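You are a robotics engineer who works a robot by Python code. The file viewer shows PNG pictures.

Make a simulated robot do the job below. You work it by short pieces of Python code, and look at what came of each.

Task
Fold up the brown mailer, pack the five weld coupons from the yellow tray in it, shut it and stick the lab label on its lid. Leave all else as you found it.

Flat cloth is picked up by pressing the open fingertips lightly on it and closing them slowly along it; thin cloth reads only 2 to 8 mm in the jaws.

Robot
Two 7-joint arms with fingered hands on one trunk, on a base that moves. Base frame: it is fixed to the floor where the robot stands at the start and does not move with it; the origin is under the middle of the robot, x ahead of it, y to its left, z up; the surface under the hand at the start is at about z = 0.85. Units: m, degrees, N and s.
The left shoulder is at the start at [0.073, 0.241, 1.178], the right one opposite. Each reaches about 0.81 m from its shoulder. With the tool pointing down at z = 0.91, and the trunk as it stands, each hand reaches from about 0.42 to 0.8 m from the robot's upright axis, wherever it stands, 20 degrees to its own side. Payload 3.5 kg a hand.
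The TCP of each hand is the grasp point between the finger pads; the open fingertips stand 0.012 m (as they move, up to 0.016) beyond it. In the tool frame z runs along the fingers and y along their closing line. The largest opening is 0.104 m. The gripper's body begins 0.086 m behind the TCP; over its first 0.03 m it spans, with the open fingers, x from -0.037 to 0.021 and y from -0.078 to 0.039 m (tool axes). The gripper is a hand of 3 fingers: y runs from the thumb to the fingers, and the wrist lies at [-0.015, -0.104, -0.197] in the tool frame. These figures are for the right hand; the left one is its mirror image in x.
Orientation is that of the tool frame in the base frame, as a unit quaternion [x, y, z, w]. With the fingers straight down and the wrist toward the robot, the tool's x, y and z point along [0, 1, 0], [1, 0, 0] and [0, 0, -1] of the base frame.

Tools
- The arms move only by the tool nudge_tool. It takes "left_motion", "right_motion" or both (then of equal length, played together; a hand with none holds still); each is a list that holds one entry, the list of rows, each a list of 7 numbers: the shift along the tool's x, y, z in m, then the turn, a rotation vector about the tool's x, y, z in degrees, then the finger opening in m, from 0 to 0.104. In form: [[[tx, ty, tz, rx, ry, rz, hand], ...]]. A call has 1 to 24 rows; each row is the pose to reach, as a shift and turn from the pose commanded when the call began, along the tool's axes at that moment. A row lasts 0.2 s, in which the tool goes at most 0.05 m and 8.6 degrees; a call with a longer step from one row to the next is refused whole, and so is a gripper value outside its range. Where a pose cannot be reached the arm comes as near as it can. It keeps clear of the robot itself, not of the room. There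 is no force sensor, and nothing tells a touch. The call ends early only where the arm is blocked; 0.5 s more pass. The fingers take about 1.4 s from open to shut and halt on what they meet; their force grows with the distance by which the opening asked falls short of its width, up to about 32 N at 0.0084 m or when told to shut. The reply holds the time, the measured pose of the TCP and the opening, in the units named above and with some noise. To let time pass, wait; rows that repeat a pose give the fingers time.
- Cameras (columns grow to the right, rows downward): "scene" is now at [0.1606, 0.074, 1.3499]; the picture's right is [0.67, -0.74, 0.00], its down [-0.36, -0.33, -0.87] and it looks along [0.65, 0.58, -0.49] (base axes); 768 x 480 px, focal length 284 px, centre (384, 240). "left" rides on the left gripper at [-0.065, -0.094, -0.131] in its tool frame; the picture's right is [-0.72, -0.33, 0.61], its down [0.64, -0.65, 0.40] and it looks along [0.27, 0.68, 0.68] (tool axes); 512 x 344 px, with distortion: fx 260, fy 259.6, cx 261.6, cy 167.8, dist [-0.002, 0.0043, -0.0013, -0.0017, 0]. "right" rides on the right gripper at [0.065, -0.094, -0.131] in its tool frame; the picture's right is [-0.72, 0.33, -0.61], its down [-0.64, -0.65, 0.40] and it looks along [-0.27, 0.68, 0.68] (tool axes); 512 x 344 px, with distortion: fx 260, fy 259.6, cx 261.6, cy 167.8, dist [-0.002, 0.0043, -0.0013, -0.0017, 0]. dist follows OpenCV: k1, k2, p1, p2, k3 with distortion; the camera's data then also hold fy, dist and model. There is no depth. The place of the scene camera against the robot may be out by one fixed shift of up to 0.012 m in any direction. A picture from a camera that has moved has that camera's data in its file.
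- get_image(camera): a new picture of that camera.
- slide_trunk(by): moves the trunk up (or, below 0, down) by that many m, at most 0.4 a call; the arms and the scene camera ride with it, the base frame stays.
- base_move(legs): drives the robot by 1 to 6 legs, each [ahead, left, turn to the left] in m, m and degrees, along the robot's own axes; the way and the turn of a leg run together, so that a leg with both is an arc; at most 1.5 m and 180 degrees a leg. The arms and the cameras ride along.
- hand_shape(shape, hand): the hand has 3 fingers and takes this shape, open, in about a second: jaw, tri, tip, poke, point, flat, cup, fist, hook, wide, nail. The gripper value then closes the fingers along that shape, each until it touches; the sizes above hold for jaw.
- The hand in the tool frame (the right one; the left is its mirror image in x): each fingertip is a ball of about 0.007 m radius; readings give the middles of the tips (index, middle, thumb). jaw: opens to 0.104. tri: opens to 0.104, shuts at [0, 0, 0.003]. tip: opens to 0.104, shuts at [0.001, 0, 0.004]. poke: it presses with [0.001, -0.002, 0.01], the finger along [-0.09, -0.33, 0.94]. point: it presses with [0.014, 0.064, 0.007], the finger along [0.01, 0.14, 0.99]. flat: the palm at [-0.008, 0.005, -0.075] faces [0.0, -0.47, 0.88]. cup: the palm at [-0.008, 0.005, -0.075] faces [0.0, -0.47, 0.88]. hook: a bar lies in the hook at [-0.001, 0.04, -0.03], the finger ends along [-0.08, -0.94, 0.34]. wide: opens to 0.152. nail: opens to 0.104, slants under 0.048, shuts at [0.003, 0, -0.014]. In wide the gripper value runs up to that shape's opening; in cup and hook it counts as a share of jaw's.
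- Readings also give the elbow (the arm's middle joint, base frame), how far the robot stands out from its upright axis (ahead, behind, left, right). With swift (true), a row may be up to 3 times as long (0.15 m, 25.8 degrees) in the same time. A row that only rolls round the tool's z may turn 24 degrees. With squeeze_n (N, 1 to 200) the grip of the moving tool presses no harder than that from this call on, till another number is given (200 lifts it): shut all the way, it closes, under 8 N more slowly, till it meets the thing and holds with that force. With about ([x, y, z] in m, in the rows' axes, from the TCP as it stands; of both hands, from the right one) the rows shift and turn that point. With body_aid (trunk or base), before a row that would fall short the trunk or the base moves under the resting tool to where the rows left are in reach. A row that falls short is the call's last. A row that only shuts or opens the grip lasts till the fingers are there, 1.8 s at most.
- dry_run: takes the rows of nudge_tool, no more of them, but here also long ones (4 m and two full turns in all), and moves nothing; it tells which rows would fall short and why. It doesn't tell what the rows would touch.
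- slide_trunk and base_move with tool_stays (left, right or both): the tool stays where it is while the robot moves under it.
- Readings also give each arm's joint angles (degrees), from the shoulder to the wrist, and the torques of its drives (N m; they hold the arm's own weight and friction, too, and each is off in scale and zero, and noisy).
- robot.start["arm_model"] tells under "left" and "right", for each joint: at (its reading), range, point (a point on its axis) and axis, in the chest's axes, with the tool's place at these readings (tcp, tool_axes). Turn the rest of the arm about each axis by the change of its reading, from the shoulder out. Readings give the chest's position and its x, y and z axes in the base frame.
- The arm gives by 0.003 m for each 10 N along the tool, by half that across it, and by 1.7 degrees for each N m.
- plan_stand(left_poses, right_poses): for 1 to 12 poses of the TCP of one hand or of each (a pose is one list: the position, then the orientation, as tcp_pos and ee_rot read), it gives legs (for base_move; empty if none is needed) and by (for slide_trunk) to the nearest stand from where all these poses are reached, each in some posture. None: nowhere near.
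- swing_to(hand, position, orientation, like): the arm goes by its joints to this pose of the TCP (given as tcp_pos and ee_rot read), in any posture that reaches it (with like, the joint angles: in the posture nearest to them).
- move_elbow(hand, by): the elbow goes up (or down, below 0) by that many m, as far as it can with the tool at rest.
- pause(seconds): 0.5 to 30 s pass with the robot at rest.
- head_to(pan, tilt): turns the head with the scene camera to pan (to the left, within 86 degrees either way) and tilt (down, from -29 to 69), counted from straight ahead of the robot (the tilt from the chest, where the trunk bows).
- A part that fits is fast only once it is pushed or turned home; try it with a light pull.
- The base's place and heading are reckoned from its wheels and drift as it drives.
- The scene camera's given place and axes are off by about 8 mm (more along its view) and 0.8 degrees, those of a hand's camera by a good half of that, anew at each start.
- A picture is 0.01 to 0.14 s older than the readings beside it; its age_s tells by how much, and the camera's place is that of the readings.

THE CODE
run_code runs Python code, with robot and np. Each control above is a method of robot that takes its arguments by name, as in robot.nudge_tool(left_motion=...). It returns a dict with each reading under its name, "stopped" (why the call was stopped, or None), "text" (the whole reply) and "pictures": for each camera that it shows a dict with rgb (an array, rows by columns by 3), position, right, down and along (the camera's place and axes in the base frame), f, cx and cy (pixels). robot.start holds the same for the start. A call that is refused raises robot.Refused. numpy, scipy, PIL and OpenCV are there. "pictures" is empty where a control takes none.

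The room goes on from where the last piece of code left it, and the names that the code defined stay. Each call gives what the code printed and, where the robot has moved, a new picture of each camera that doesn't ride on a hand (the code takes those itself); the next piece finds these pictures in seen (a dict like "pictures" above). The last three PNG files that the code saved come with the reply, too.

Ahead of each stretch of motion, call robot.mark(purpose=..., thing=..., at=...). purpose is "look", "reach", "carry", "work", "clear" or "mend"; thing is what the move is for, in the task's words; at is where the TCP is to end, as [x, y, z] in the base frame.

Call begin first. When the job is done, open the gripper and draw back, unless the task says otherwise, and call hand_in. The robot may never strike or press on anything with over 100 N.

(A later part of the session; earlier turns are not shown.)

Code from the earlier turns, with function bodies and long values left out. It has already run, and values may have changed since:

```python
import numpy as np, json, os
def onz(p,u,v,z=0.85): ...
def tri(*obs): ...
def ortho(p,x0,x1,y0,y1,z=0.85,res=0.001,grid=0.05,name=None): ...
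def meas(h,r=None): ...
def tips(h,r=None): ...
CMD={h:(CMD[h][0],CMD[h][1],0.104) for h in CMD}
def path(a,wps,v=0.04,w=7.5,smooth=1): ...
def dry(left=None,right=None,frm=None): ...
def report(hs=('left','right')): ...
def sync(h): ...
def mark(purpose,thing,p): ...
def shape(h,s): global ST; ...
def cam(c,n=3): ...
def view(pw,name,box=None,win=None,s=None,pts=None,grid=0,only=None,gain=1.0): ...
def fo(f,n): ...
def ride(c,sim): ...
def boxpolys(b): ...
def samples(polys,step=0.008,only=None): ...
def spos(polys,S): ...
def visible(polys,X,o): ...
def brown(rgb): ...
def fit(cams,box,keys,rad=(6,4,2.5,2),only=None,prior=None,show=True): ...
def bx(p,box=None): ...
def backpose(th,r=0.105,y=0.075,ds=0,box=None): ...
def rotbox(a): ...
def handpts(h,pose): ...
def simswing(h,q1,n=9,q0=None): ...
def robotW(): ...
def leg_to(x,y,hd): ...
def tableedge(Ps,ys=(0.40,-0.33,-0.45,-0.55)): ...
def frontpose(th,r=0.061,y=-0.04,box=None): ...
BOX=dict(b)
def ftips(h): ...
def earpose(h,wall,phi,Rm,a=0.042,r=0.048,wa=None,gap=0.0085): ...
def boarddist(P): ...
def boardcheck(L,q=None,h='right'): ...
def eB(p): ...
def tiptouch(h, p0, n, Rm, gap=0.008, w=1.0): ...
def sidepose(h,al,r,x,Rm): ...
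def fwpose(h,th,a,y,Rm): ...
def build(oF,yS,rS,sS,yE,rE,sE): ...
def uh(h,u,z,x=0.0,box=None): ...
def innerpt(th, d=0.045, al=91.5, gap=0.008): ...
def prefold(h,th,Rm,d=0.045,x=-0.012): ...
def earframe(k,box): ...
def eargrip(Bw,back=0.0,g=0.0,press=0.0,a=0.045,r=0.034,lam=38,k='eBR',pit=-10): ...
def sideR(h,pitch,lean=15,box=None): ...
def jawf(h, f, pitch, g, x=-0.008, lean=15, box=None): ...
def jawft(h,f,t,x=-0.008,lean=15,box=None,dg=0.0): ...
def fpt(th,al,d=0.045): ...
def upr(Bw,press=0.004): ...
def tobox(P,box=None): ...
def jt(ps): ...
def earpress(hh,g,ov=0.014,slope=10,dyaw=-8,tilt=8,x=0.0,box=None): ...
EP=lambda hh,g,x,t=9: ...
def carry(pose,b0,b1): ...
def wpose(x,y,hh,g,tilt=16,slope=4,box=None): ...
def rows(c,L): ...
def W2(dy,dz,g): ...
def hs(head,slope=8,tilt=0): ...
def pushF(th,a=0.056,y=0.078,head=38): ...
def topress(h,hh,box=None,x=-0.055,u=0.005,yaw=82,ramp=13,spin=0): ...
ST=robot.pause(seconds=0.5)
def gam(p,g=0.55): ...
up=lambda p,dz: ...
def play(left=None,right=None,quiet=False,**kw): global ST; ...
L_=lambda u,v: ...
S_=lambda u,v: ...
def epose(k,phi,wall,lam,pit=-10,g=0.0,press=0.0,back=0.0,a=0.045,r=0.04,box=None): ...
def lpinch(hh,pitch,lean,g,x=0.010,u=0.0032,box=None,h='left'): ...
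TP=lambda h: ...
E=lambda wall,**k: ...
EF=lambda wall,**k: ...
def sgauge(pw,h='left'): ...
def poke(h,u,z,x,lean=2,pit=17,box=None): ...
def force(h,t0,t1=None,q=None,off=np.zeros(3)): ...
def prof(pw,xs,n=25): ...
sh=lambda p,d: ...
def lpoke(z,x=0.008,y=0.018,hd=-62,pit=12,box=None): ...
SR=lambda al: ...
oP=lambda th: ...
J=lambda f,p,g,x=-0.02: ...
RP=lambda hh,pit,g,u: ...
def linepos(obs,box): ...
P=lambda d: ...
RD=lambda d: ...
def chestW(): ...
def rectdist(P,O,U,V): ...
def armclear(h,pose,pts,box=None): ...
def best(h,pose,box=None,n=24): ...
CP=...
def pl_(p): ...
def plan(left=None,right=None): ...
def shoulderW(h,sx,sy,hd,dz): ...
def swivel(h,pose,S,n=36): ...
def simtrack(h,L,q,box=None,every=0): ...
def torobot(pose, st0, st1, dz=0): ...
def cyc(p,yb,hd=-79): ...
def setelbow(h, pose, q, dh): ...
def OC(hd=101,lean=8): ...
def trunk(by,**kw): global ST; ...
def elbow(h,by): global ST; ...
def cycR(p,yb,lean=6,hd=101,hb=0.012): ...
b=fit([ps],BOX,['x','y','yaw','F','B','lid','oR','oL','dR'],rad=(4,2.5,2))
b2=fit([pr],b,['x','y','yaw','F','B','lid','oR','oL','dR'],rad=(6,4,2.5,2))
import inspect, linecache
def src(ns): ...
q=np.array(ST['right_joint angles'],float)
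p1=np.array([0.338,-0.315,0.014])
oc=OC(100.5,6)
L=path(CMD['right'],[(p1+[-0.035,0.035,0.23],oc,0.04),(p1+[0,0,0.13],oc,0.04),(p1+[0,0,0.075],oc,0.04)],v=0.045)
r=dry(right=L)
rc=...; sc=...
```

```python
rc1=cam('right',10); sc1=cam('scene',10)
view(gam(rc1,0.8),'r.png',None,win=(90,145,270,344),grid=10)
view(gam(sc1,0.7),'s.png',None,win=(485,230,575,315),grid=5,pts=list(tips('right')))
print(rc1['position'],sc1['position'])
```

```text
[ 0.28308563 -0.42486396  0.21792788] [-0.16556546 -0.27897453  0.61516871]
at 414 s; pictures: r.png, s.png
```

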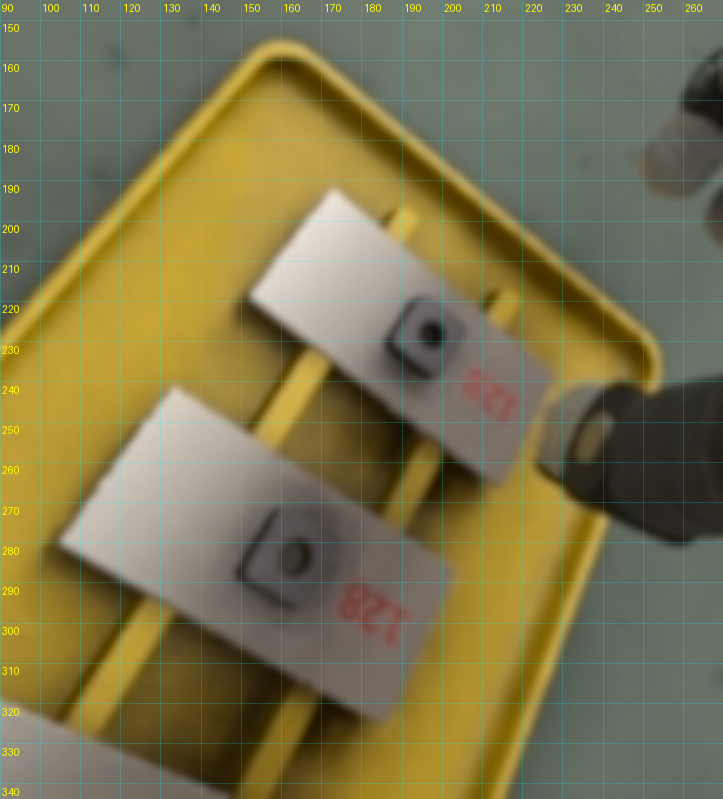

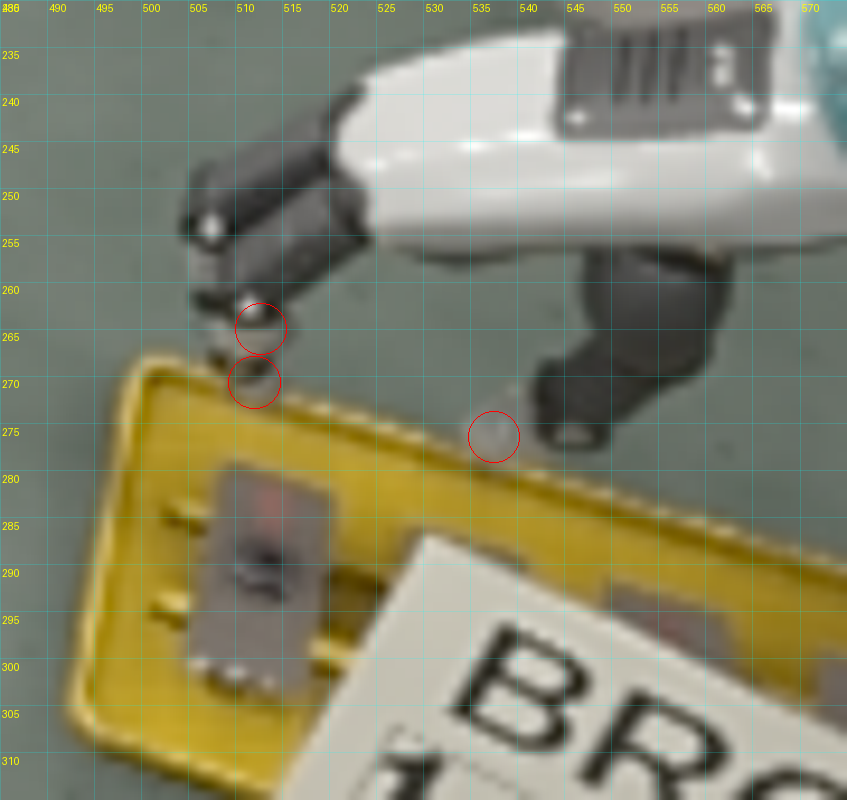

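```python
pm,Rm,g=meas('right')
X,e=tri((rc1,238,254),(sc1,545.8,276.3)); print('thumb cap',np.round(X,4),e,'tool',np.round(Rm.T@(X-pm),4))
for n,a,b_ in [('near-left',(173,191.8),(504.8,300.7)),('near-right',(151.7,218.5),(517.3,304.0)),('far-right',(215,266.5),(520.8,282.5)),('far-left',(228,238),(509,279)),('nut',(197.5,228.2),(513.7,289.8)),('rail end near',(191.5,197.5),(502.3,293.5)),('rail end far',(216.7,218),(503,283.8)),('c2 far right',(186,326),(541,289.3))]:
    X,e=tri((rc1,*a),(sc1,*b_)); print(n,np.round(X,4),e)
for z in (0.008,0.011,0.014):
    C=[onz(rc1,*a,z) for a in [(173,191.8),(151.7,218.5),(215,266.5),(228,238)]]; D=[onz(rc1,*a,z) for a in [(133.5,241),(104.3,280),(186,326),(203.5,287)]]
    C=np.array(C);D=np.array(D)
    print(z,'c1',np.round(C.mean(0),4),np.round(np.linalg.norm(C-np.roll(C,-1,0),axis=1),4),'c2',np.round(D.mean(0),4),np.round(np.linalg.norm(D-np.roll(D,-1,0),axis=1),4),np.linalg.norm(C.mean(0)-D.mean(0)),np.degrees(np.arctan2(*(C[2]-C[1]+C[3]-C[0])[1::-1])),np.degrees(np.arctan2(*(D[2]-D[1]+D[3]-D[0])[1::-1])))
import re
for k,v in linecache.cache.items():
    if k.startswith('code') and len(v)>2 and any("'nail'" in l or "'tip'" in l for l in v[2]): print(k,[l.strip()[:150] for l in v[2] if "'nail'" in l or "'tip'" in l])
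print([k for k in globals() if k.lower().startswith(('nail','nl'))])
```

```text
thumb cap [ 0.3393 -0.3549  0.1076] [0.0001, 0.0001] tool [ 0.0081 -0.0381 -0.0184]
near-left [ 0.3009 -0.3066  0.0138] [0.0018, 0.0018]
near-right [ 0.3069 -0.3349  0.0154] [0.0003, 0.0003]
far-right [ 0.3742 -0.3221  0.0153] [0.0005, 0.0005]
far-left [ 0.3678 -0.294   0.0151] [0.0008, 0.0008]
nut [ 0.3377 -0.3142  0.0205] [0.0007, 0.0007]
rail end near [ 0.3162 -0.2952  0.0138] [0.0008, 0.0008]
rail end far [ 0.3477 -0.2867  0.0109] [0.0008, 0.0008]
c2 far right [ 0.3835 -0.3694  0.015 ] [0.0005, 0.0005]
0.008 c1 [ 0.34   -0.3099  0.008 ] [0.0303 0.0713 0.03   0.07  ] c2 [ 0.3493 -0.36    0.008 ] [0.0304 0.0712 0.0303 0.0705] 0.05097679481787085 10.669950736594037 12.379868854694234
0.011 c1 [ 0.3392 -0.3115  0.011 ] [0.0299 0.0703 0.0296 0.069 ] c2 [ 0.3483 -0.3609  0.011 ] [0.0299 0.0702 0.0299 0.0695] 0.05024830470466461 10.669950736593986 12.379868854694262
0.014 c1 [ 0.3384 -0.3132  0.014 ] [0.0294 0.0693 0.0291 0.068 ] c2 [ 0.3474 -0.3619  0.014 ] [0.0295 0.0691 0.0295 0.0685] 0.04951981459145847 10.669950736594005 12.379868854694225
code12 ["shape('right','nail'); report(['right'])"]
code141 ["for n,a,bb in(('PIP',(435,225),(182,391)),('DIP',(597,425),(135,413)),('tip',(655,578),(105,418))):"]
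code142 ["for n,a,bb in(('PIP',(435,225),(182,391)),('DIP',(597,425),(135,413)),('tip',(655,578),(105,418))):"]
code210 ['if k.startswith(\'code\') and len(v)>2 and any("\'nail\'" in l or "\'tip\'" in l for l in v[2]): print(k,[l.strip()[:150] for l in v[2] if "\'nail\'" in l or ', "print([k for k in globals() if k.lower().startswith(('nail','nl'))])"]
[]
at 414 s; pictures: none, as the robot has not moved
```

```python
sync('right')
shape('right','tip'); report(['right'])
c1=np.array([0.3385,-0.3135,0.0]); oc=OC(100.7,6)
L=path(CMD['right'],[(c1+[0,0,0.045],oc,0.038)],v=0.012)
L=[(p[0],p[1],0.038) for p in L]; L+= [L[-1]]
play(right=L)
rc=cam('right',6); sc=cam('scene',6)
view(gam(rc,0.8),'r.png',None,pts=list(tips('right')),grid=20,win=(80,100,380,344))
ortho(gam(rc,0.8),0.26,0.42,-0.42,-0.24,z=0.012,res=0.00025,grid=0.02,name='o.png')
view(gam(sc,0.7),'s.png',None,win=(485,230,575,315),grid=5,pts=list(tips('right')))
```

```text
right tcp [ 0.342  -0.3156  0.0904] err mm [0.  0.  0.2] rot [0. 0. 0.] g 0.0945 q [56.2, 68.4, -78.0, 81.9, 113.2, -39.0, -66.1]
   tips tool [[0.0007, 0.0532, 0.0044], [-0.0093, -0.0037, -0.0427], [0.0001, -0.0595, 0.0025]] 
   tips W [[0.3319, -0.2634, 0.0861], [0.3474, -0.3184, 0.1338], [0.3533, -0.374, 0.0878]] tq [6.84, 5.64, 5.24, 0.59, 0.41, 0.22, 0.11] elb [ 0.2  -0.62  0.41]
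right tcp [ 0.3391 -0.312   0.044 ] err mm [ 0.6  1.5 -1. ] rot [ 0.1 -0.1  0. ] g 0.0354 q [52.8, 63.9, -79.9, 75.9, 117.3, -35.0, -72.7]
   tips tool [[0.0013, 0.0211, 0.0026], [-0.0087, -0.004, -0.0474], [0.001, -0.0219, 0.002]] 
   tips W [[0.3341, -0.2915, 0.0413], [0.3434, -0.3154, 0.0921], [0.3424, -0.3337, 0.0419]] tq [7.57, 6.05, 5.02, 0.86, 0.33, 0.25, 0.1] elb [ 0.2  -0.6   0.38]
at 416 s; pictures: scene, r.png, o.png, s.png
```

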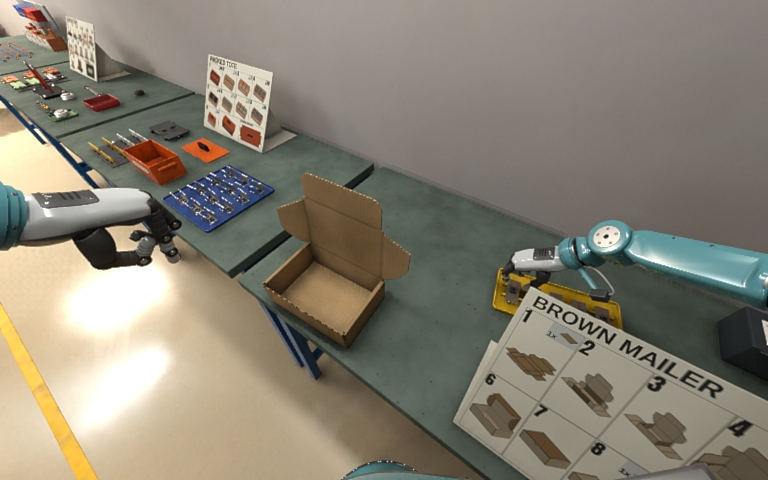

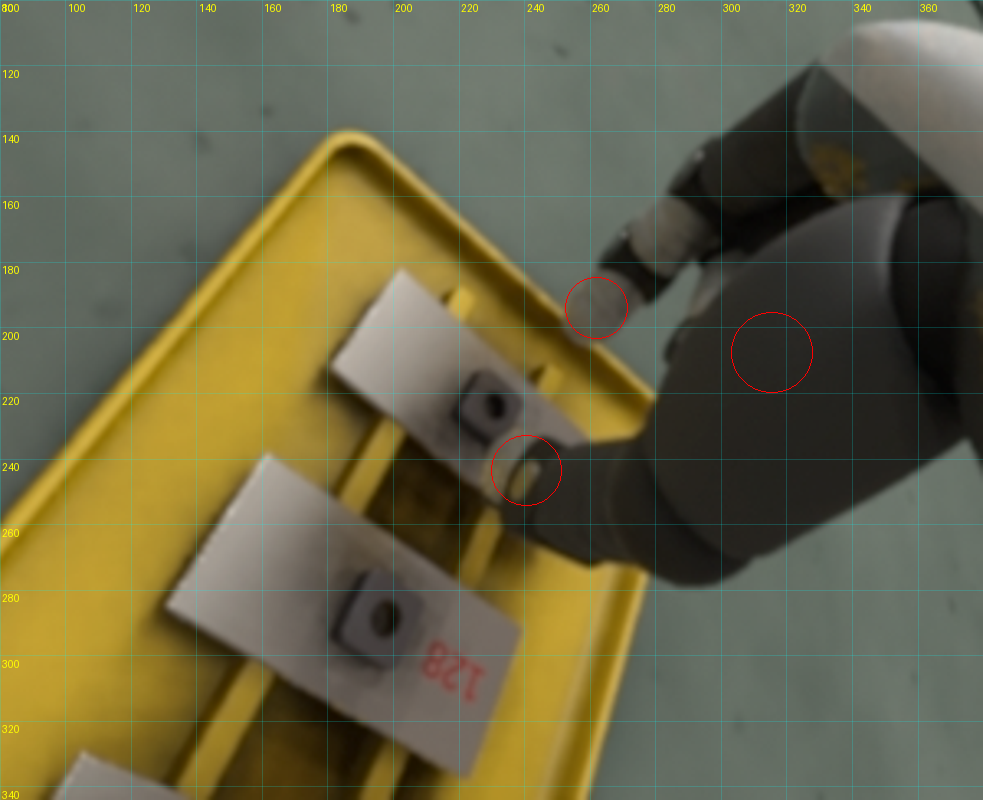

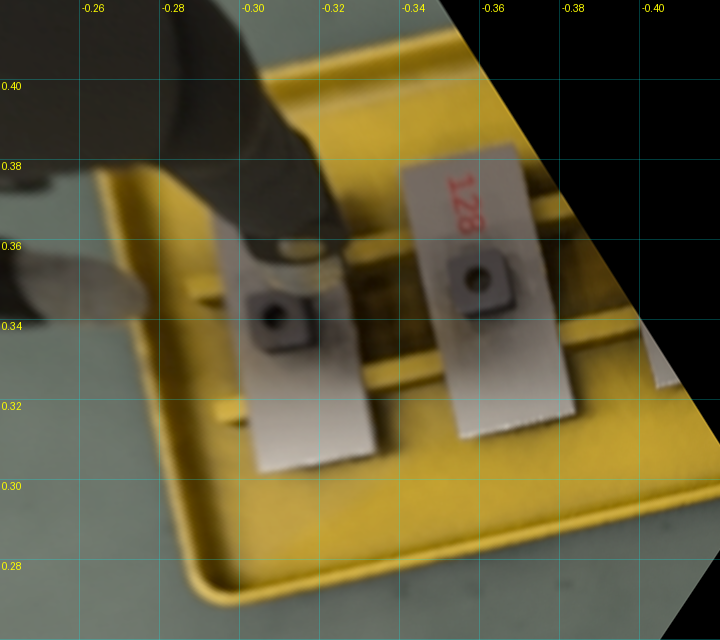

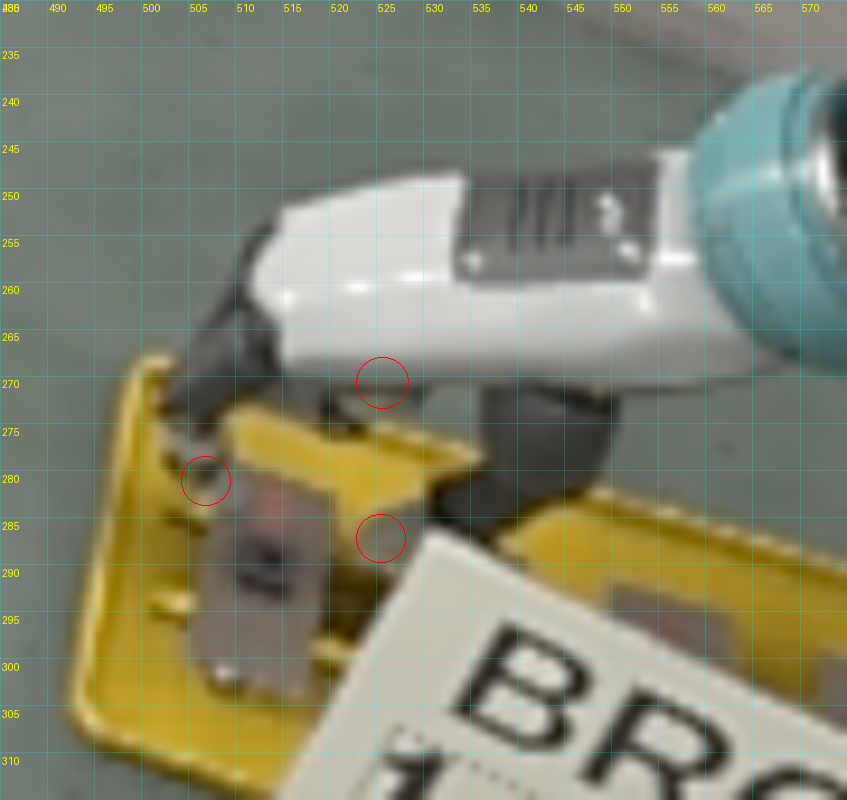

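```python
r=robot.get_image(camera='right'); print({k:v for k,v in r.items() if k.startswith('right')})
rc2=rc
C1=[(173,191.8),(151.7,218.5),(133.5,241),(104.3,280),(186,326),(203.5,287)]
C2=[(202.7,181.5),(181,212.3),(161.7,238),(130.5,285),(223.5,338),(239.5,292)]
for a,b_ in zip(C1,C2): X,e=tri((rc1,*a),(rc2,*b_)); print(np.round(X,4),e)
for z in (0.008,0.011,0.014):
    D=np.array([onz(rc2,*a,z) for a in C2[2:]]); C=np.array([onz(rc2,*a,z) for a in C2[:2]])
    print(z,np.round(D.mean(0),4),np.round(np.linalg.norm(D-np.roll(D,-1,0),axis=1),4),np.round(C.mean(0),4),np.linalg.norm(C[0]-C[1]))
```

```text
{}
[ 0.3025 -0.3016  0.0083] [0.0002, 0.0002]
[ 0.3083 -0.3305  0.0058] [0.0001, 0.0001]
[ 0.3121 -0.3513  0.0038] [0.0, 0.0]
[ 0.3183 -0.3821  0.0055] [0.0001, 0.0001]
[ 0.3865 -0.3675  0.0096] [0.0001, 0.0001]
[ 0.3803 -0.3378  0.0082] [0.0, 0.0]
0.008 [ 0.3493 -0.3601  0.008 ] [0.0304 0.0716 0.03   0.0709] [ 0.3052 -0.3165  0.008 ] 0.030882005792800146
0.011 [ 0.348  -0.3612  0.011 ] [0.0298 0.0703 0.0294 0.0696] [ 0.3047 -0.3185  0.011 ] 0.03031753381676175
0.014 [ 0.3467 -0.3624  0.014 ] [0.0293 0.0689 0.0289 0.0683] [ 0.3042 -0.3204  0.014 ] 0.029753061840723308
at 416 s; pictures: none, as the robot has not moved
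```

```python
MID=np.array([0.0012,-0.0004,0.0023])
def cpose(c,hd,g=0.045,lean=6):
    Rm=OC(hd,lean); return (np.array(c,float)-Rm@MID,Rm,g)
c1=np.array([0.3393,-0.3118,0.0102]); pk=cpose(c1,100.7)
tq0=ST['right_joint torques']
L=[up(pk,0.026),up(pk,0.018),up(pk,0.011),up(pk,0.005),up(pk,0.001),pk]
play(right=L); print(force('right',tq0))
rc=cam('right',6); sc=cam('scene',6)
view(gam(rc,0.7),'r.png',None,pts=list(tips('right')),grid=20,win=(150,120,350,320))
view(gam(sc,0.7),'s.png',None,win=(485,230,575,315),grid=5,pts=list(tips('right')))
```

```text
right tcp [ 0.3402 -0.3103  0.0166] err mm [0.  0.9 4. ] rot [ 0.1 -0.2  0. ] g 0.0453 q [49.2, 59.6, -77.7, 69.3, 119.7, -34.8, -78.2]
   tips tool [[-0.0002, 0.0277, 0.0039], [-0.0088, -0.0043, -0.047], [-0.0001, -0.0304, 0.0021]] 
   tips W [[0.3357, -0.283, 0.0128], [0.3446, -0.3139, 0.0643], [0.3462, -0.3401, 0.0145]] tq [5.86, 4.78, 2.14, 0.4, -0.04, 0.42, 0.01] elb [ 0.2  -0.59  0.37]
(array([ 0.9,  1.6, -7.7]), array([-0.8,  0. ,  1.1, -0.1, -0. , -0.1,  0. ]))
at 418 s; pictures: scene, r.png, s.png
```

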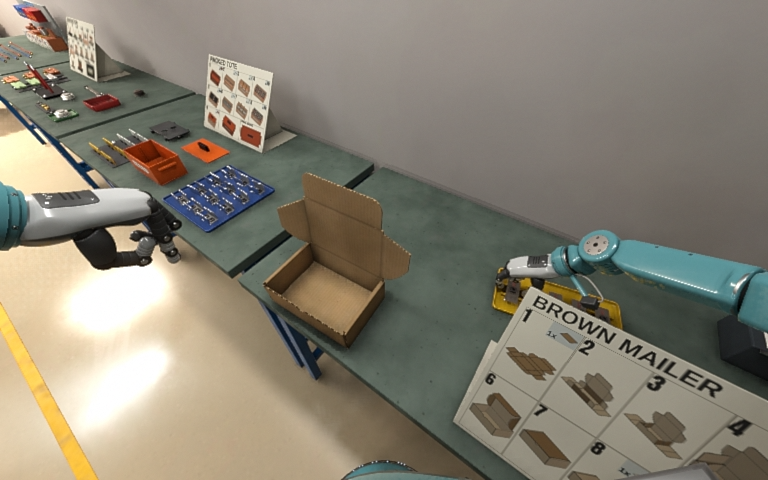

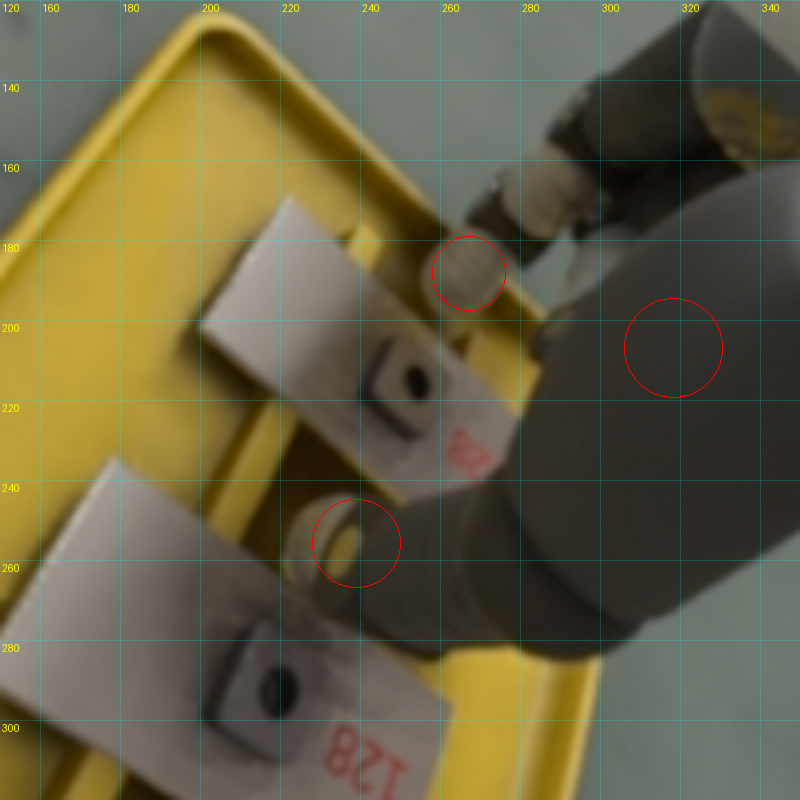

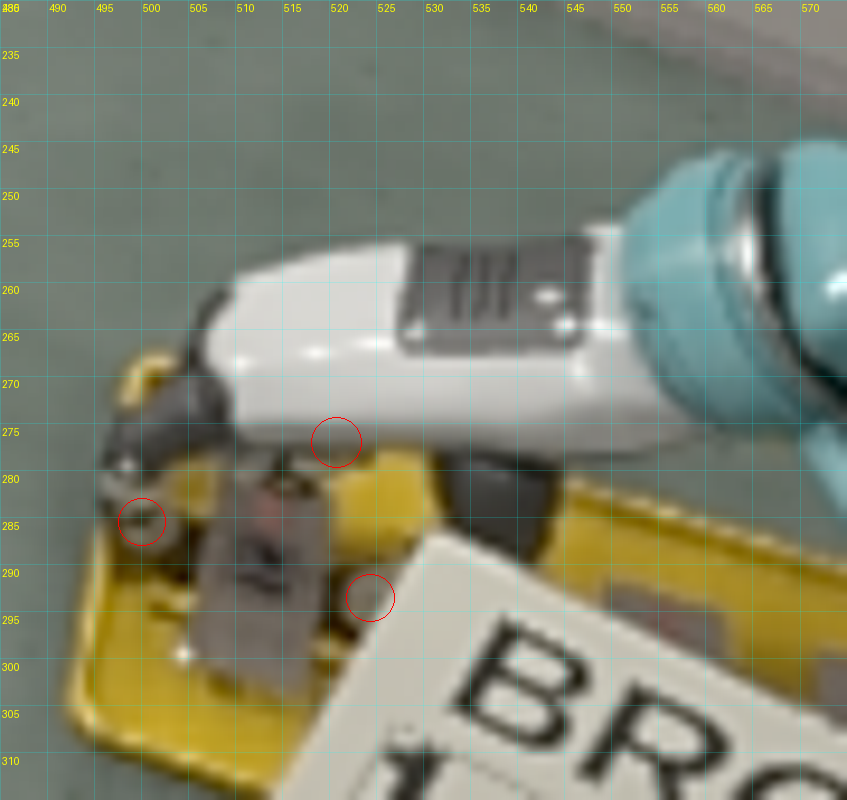

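```python
mark('reach','first weld coupon',pk[0])
pc=(pk[0],pk[1],0.0)
play(right=[pc]*3,squeeze_n=7); print(force('right',tq0))
rc=cam('right',6); sc=cam('scene',6)
view(gam(rc,0.7),'r.png',None,pts=list(tips('right')),grid=20,win=(150,120,350,320))
view(gam(sc,0.7),'s.png',None,win=(485,230,575,315),grid=5,pts=list(tips('right')))
```

```text
right tcp [ 0.3407 -0.3098  0.0157] err mm [0.6 1.4 3.1] rot [ 0.  -0.1 -0.2] g 0.0246 q [49.3, 59.6, -77.7, 69.4, 119.6, -34.7, -78.0]
   tips tool [[-0.0005, 0.0188, 0.0043], [-0.0088, -0.0043, -0.047], [-0.0002, -0.0245, 0.0033]] 
   tips W [[0.3383, -0.2911, 0.0115], [0.3452, -0.3133, 0.0634], [0.3457, -0.3338, 0.0124]] tq [4.47, 4.73, 2.43, -0.29, -0.09, 0.18, 0.0] elb [ 0.19 -0.59  0.36]
(array([  1.6,   1.5, -10. ]), array([-0.2,  0.1,  0.2,  0.2, -0.2,  0.2, -0. ]))
at 419 s; pictures: scene, r.png, s.png
```

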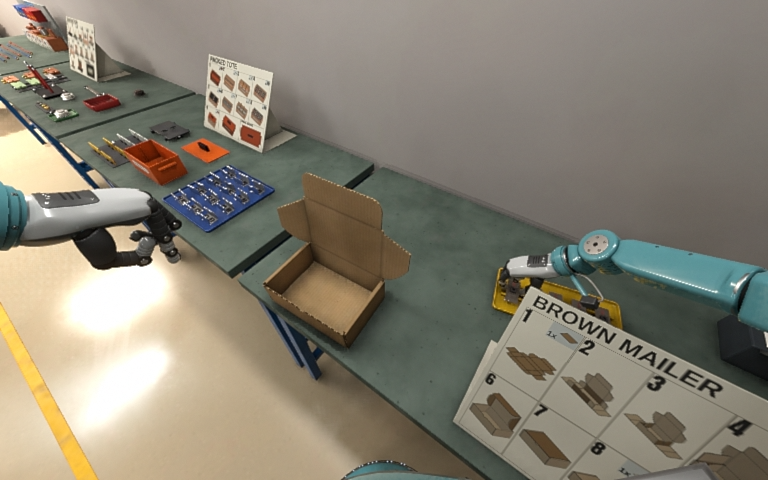

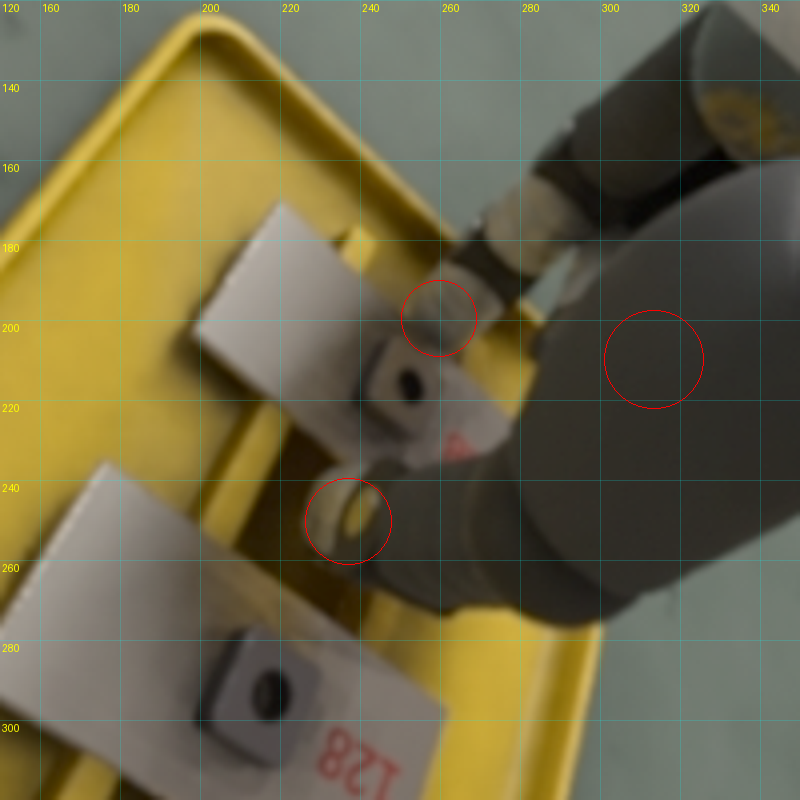

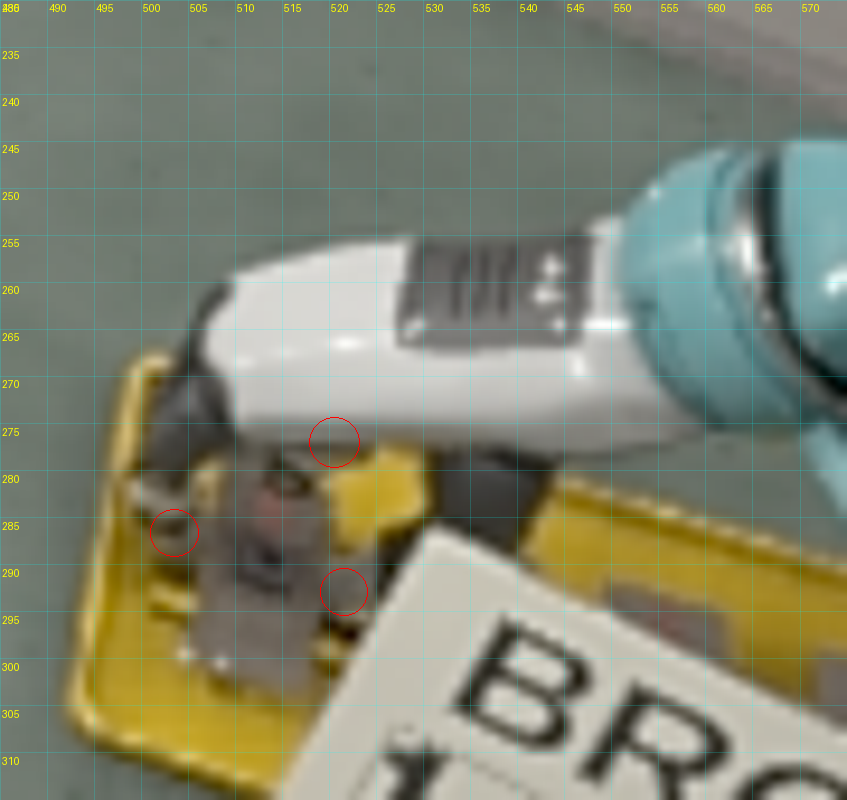

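```python
slot1=bx([0.008,0.05,0.014])
mark('carry','first weld coupon',slot1)
L=[up(pc,d) for d in (0.0,0.004,0.012,0.024,0.042,0.065,0.09)]
play(right=L,squeeze_n=10)
rc=cam('right',4); sc=cam('scene',4)
view(gam(rc,0.7),'r.png',None,pts=list(tips('right')),grid=20,win=(50,100,380,344))
view(gam(sc,0.7),'s.png',None,win=(470,210,590,315),grid=5,pts=list(tips('right')))
```

```text
right tcp [ 0.3405 -0.3106  0.1016] err mm [ 0.4  0.7 -1. ] rot [ 0.1 -0.1 -0.1] g 0.0 q [60.2, 69.4, -81.3, 84.2, 112.6, -38.9, -63.4]
   tips tool [[0.0012, 0.006, 0.0052], [-0.0099, -0.003, -0.0489], [0.0007, -0.008, 0.0031]] 
   tips W [[0.3388, -0.3048, 0.0963], [0.3456, -0.3128, 0.1513], [0.3416, -0.3185, 0.0984]] tq [6.71, 4.81, 6.19, -0.09, 0.44, 0.19, -0.01] elb [ 0.2  -0.62  0.41]
at 421 s; pictures: scene, r.png, s.png
```

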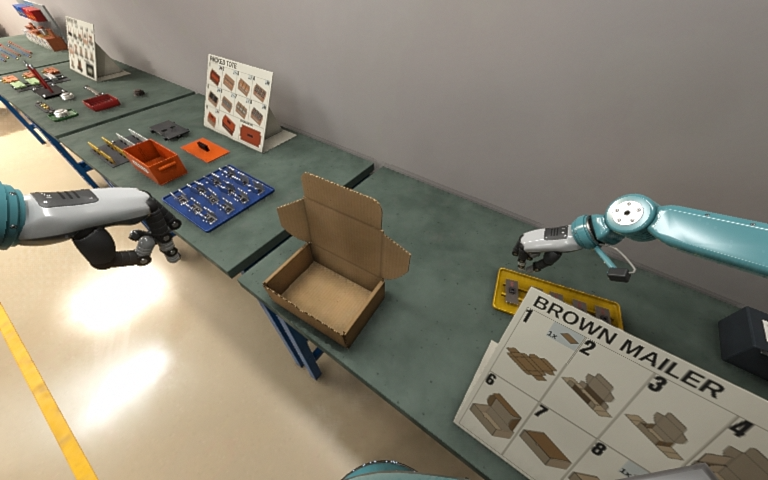

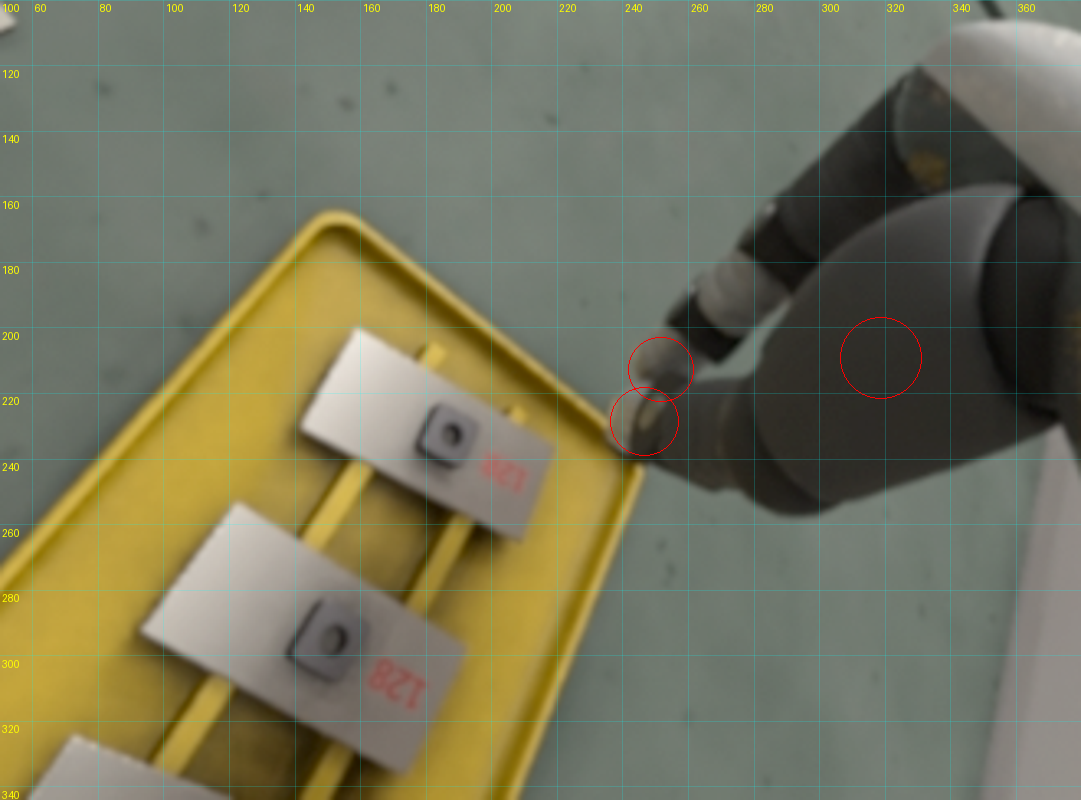

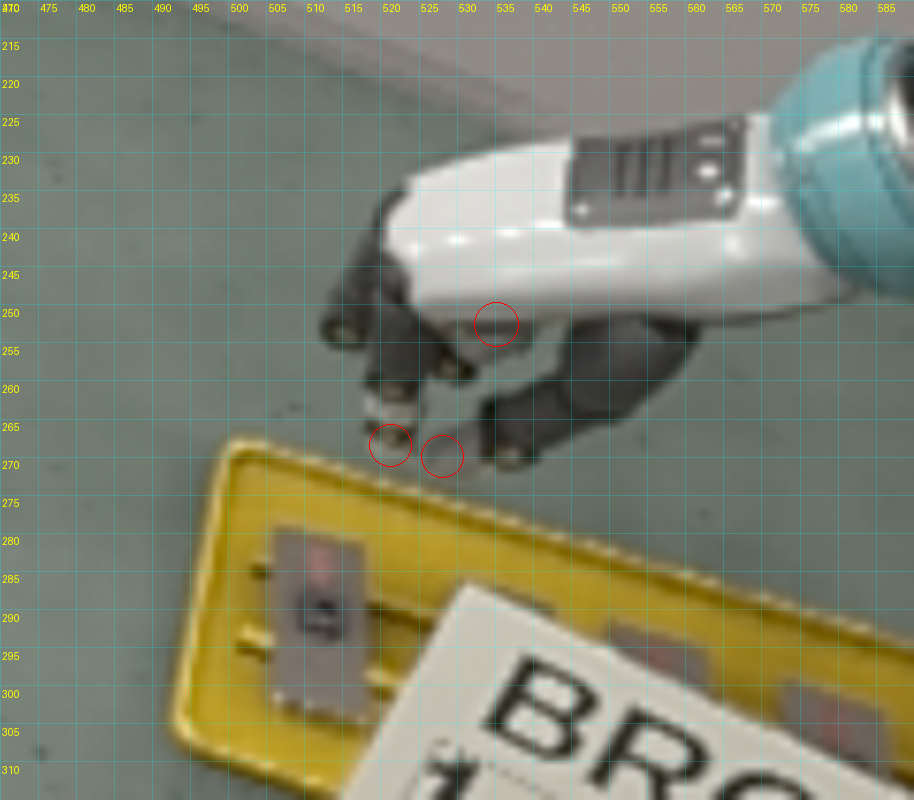

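```python
rc3=rc
C=np.array([onz(rc3,*a,0.010) for a in [(159,199.5),(141.5,230),(209,265.5),(219.5,236)]]); D=np.array([onz(rc3,*a,0.010) for a in [(122.5,253),(92.7,292.5),(173.5,336.5),(193,298)]])
hdg=lambda C:np.degrees(np.arctan2(*(C[2]-C[1]+C[3]-C[0])[1::-1]))
for X in (C,D): print(np.round(X.mean(0),4),np.round(np.linalg.norm(X-np.roll(X,-1,0),axis=1),4),hdg(X))
c1=C.mean(0); hd1=90+hdg(C)
mark('mend','first weld coupon',c1+[0,0,0.01])
shape('right','nail'); report(['right'])
Rm=OC(hd1-3,3); hv=(c1+[0,0,0.035],Rm,0.026)
L=[(p[0],p[1],0.026) for p in path(CMD['right'],[hv],v=0.01)]; L+=[L[-1]]*2
r=dry(right=L)
if 'every row' in r['text']:
    play(right=L)
    rc=cam('right',6); sc=cam('scene',6)
    view(gam(rc,0.7),'r.png',None,pts=list(tips('right')),grid=20,win=(130,120,380,320))
    view(gam(sc,0.6),'s.png',None,win=(485,240,565,315),grid=5,pts=list(tips('right')))
```

```text
[ 0.3356 -0.3077  0.01  ] [0.03   0.0699 0.03   0.0698] 18.88385463919459
[ 0.3481 -0.3618  0.01  ] [0.0298 0.0695 0.0297 0.0702] 11.932837292153945
right tcp [ 0.3405 -0.3107  0.1012] err mm [ 0.3  0.6 -1.4] rot [ 0.1  0.  -0.1] g 0.0954 q [60.2, 69.3, -81.2, 84.1, 112.7, -39.0, -63.5]
   tips tool [[-0.0002, 0.0531, 0.0043], [-0.0089, -0.003, -0.0472], [0.0, -0.0566, 0.0029]] 
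   tips W [[0.3313, -0.2583, 0.0971], [0.3449, -0.313, 0.1491], [0.3512, -0.3662, 0.0982]] tq [6.75, 4.55, 5.68, 0.93, 0.39, 0.27, 0.11] elb [ 0.2  -0.62  0.41]
every row is in reach
right fingertips at the last pose, as now bent (base frame): [[0.553, 0.462, 0.892], [0.595, 0.419, 0.942], [0.623, 0.372, 0.893]]
right tcp [ 0.3367 -0.3072  0.0435] err mm [ 1.2  0.5 -1.5] rot [ 0.3  0.1 -0. ] g 0.0265 q [53.3, 60.4, -77.6, 69.4, 120.9, -44.0, -79.5]
   tips tool [[0.0019, 0.0183, -0.014], [-0.0089, -0.003, -0.0472], [0.0028, -0.0215, -0.0149]] 
   tips W [[0.3292, -0.2904, 0.0575], [0.3438, -0.3086, 0.0911], [0.3392, -0.3289, 0.0581]] tq [8.34, 5.8, 5.02, 0.92, 0.43, 0.07, 0.06] elb [ 0.2  -0.59  0.37]
at 424 s; pictures: scene, r.png, s.png
```

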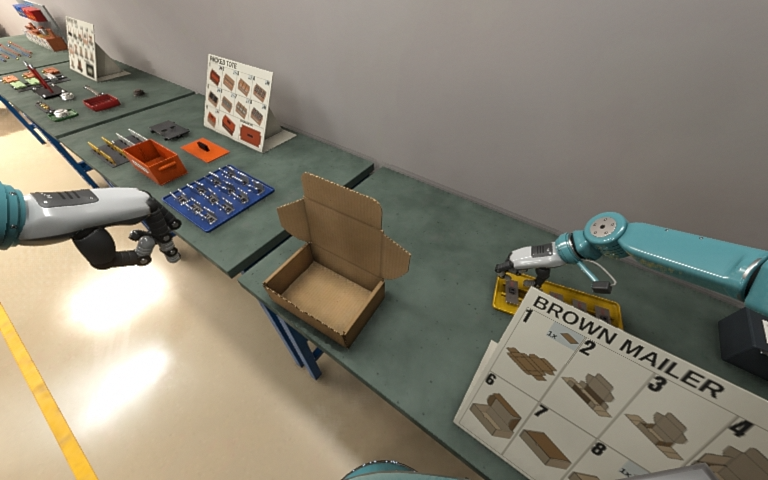

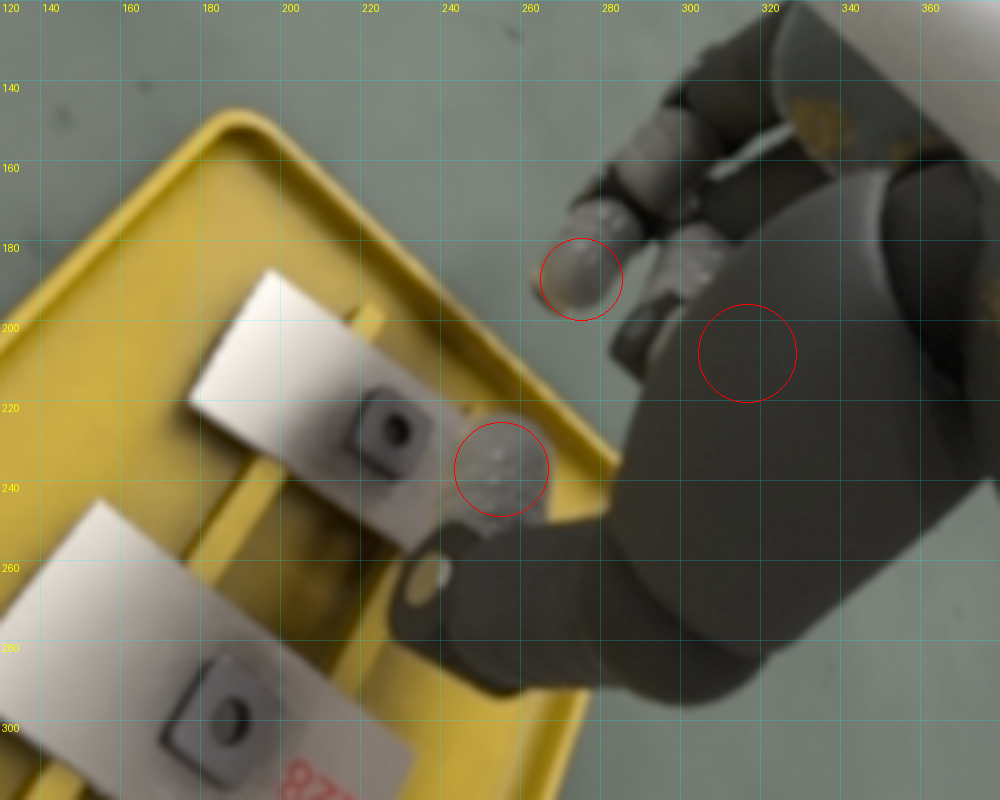

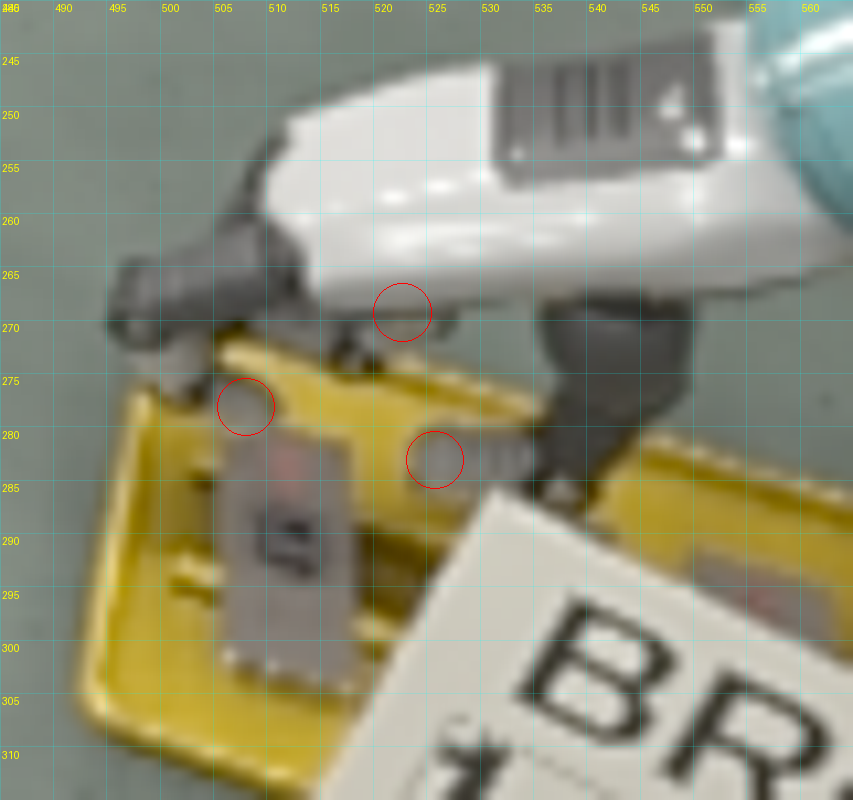

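```python
rc4=cam('right',10); sc4=cam('scene',10)
pm,Rm,g=meas('right')
for n,a,b_ in [('thumb cap',(237,264.5),(537.6,286.3)),('thumb tip',(255.5,236.5),(525.7,283)),('index tip',(275.5,188),(508,278))]:
    X,e=tri((rc4,*a),(sc4,*b_)); print(n,np.round(X,4),e,'tool',np.round(Rm.T@(X-pm),4))
view(gam(rc4,0.55),'r.png',None,win=(210,130,330,300),grid=10)
view(gam(sc4,0.5),'s.png',None,win=(490,255,550,300),grid=5)
C=np.array([onz(rc4,*a,0.010) for a in [(197.5,186.8),(176.5,219.5)]]); print(C.mean(0),np.linalg.norm(C[0]-C[1]))
for z in (0.015,0.0165,0.018): print(z,onz(rc4,229,227.5,z),onz(rc4,187.5,300,z))
```

```text
thumb cap [ 0.3381 -0.3532  0.0661] [0.0008, 0.0008] tool [ 0.0101 -0.0445 -0.0234]
thumb tip [ 0.3389 -0.3286  0.0586] [0.0001, 0.0001] tool [ 0.003  -0.0211 -0.0154]
index tip [ 0.3283 -0.2901  0.0586] [0.0003, 0.0003] tool [ 0.0026  0.0188 -0.0151]
[ 0.30198289 -0.32079473  0.01      ] 0.03017203115682574
0.015 [ 0.33521789 -0.30917864  0.015     ] [ 0.3476028  -0.36297492  0.015     ]
0.0165 [ 0.33482011 -0.31022394  0.0165    ] [ 0.34708857 -0.36351438  0.0165    ]
0.018 [ 0.33442233 -0.31126924  0.018     ] [ 0.34657433 -0.36405384  0.018     ]
at 424 s; pictures: r.png, s.png
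```

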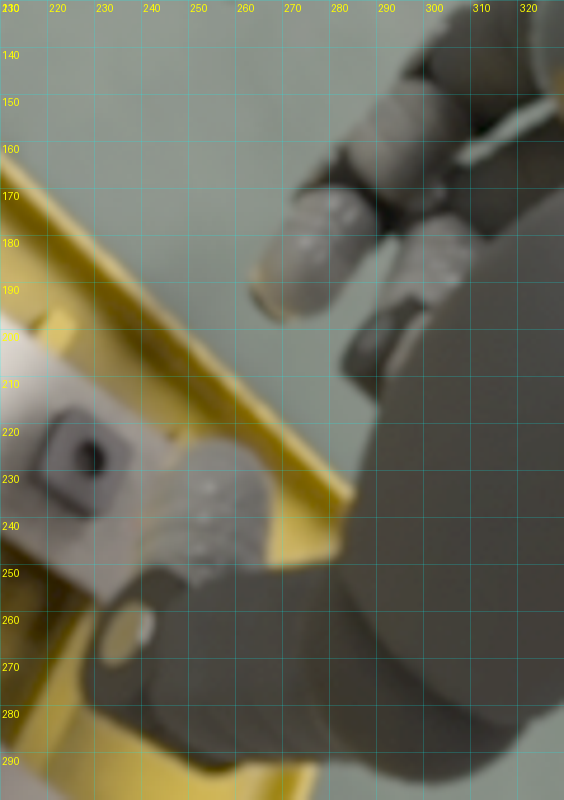

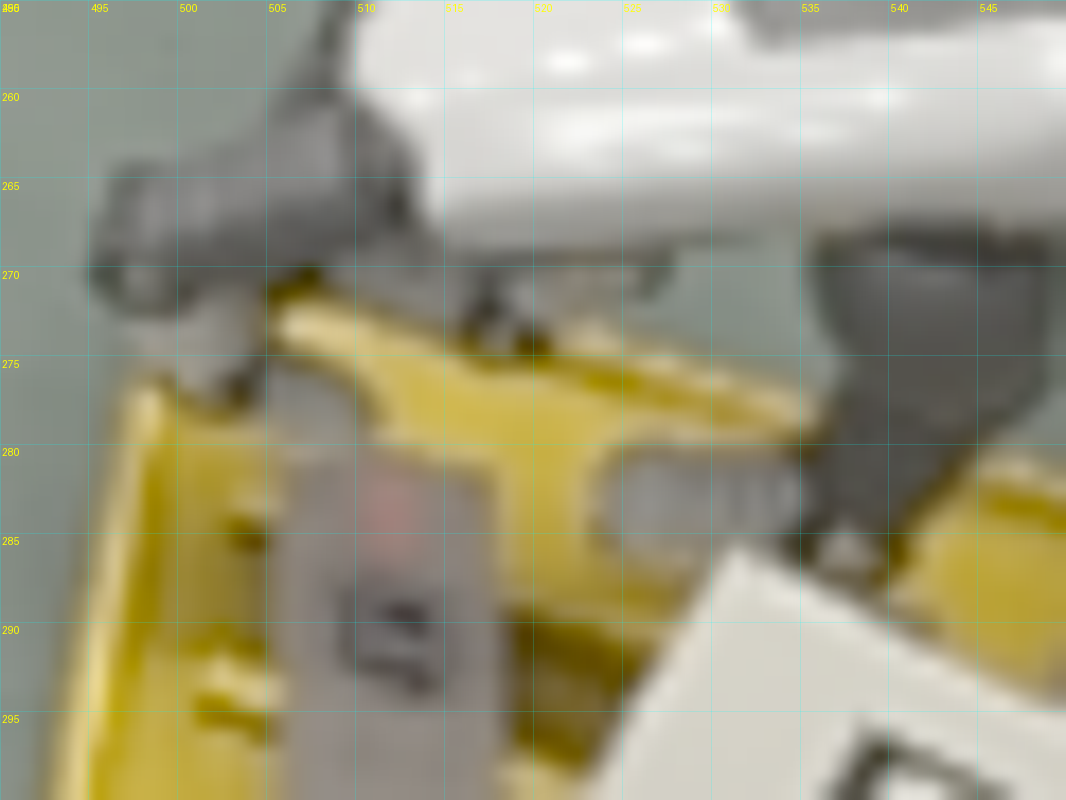

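```python
MID=np.array([0.0024,-0.0016,-0.0145])
def cpose(c,hd,g=0.026,lean=3):
    Rm=OC(hd,lean); return (np.array(c,float)-Rm@MID,Rm,g)
c1=np.array([0.3342,-0.3096,0.0168]); pk=cpose(c1,107)
tq0=ST['right_joint torques']
mark('reach','first weld coupon',pk[0])
L=[up(pk,d) for d in (0.032,0.022,0.013,0.006,0.002,0)]
play(right=L); print(force('right',tq0))
rc=cam('right',6); sc=cam('scene',6)
view(gam(rc,0.6),'r.png',None,pts=list(tips('right')),grid=10,win=(170,130,350,320))
view(gam(sc,0.6),'s.png',None,win=(485,250,555,315),grid=5,pts=list(tips('right')))
```

```text
right tcp [ 0.3368 -0.3064  0.0046] err mm [0.1 0.8 2.2] rot [ 0.3  0.2 -0.4] g 0.0272 q [49.0, 54.3, -74.9, 59.4, 123.3, -44.8, -87.7]
   tips tool [[0.0017, 0.0194, -0.0147], [-0.0089, -0.003, -0.0472], [0.0023, -0.0215, -0.016]] 
   tips W [[0.329, -0.2885, 0.0193], [0.344, -0.3076, 0.0522], [0.34, -0.3279, 0.0203]] tq [6.0, 3.85, 3.12, 0.25, 0.23, 0.26, -0.07] elb [ 0.2  -0.56  0.34]
(array([ 1.1,  2.6, -8.8]), array([-0.2,  0.1,  0.2,  0.3, -0.2,  0.2,  0. ]))
at 426 s; pictures: scene, r.png, s.png
```

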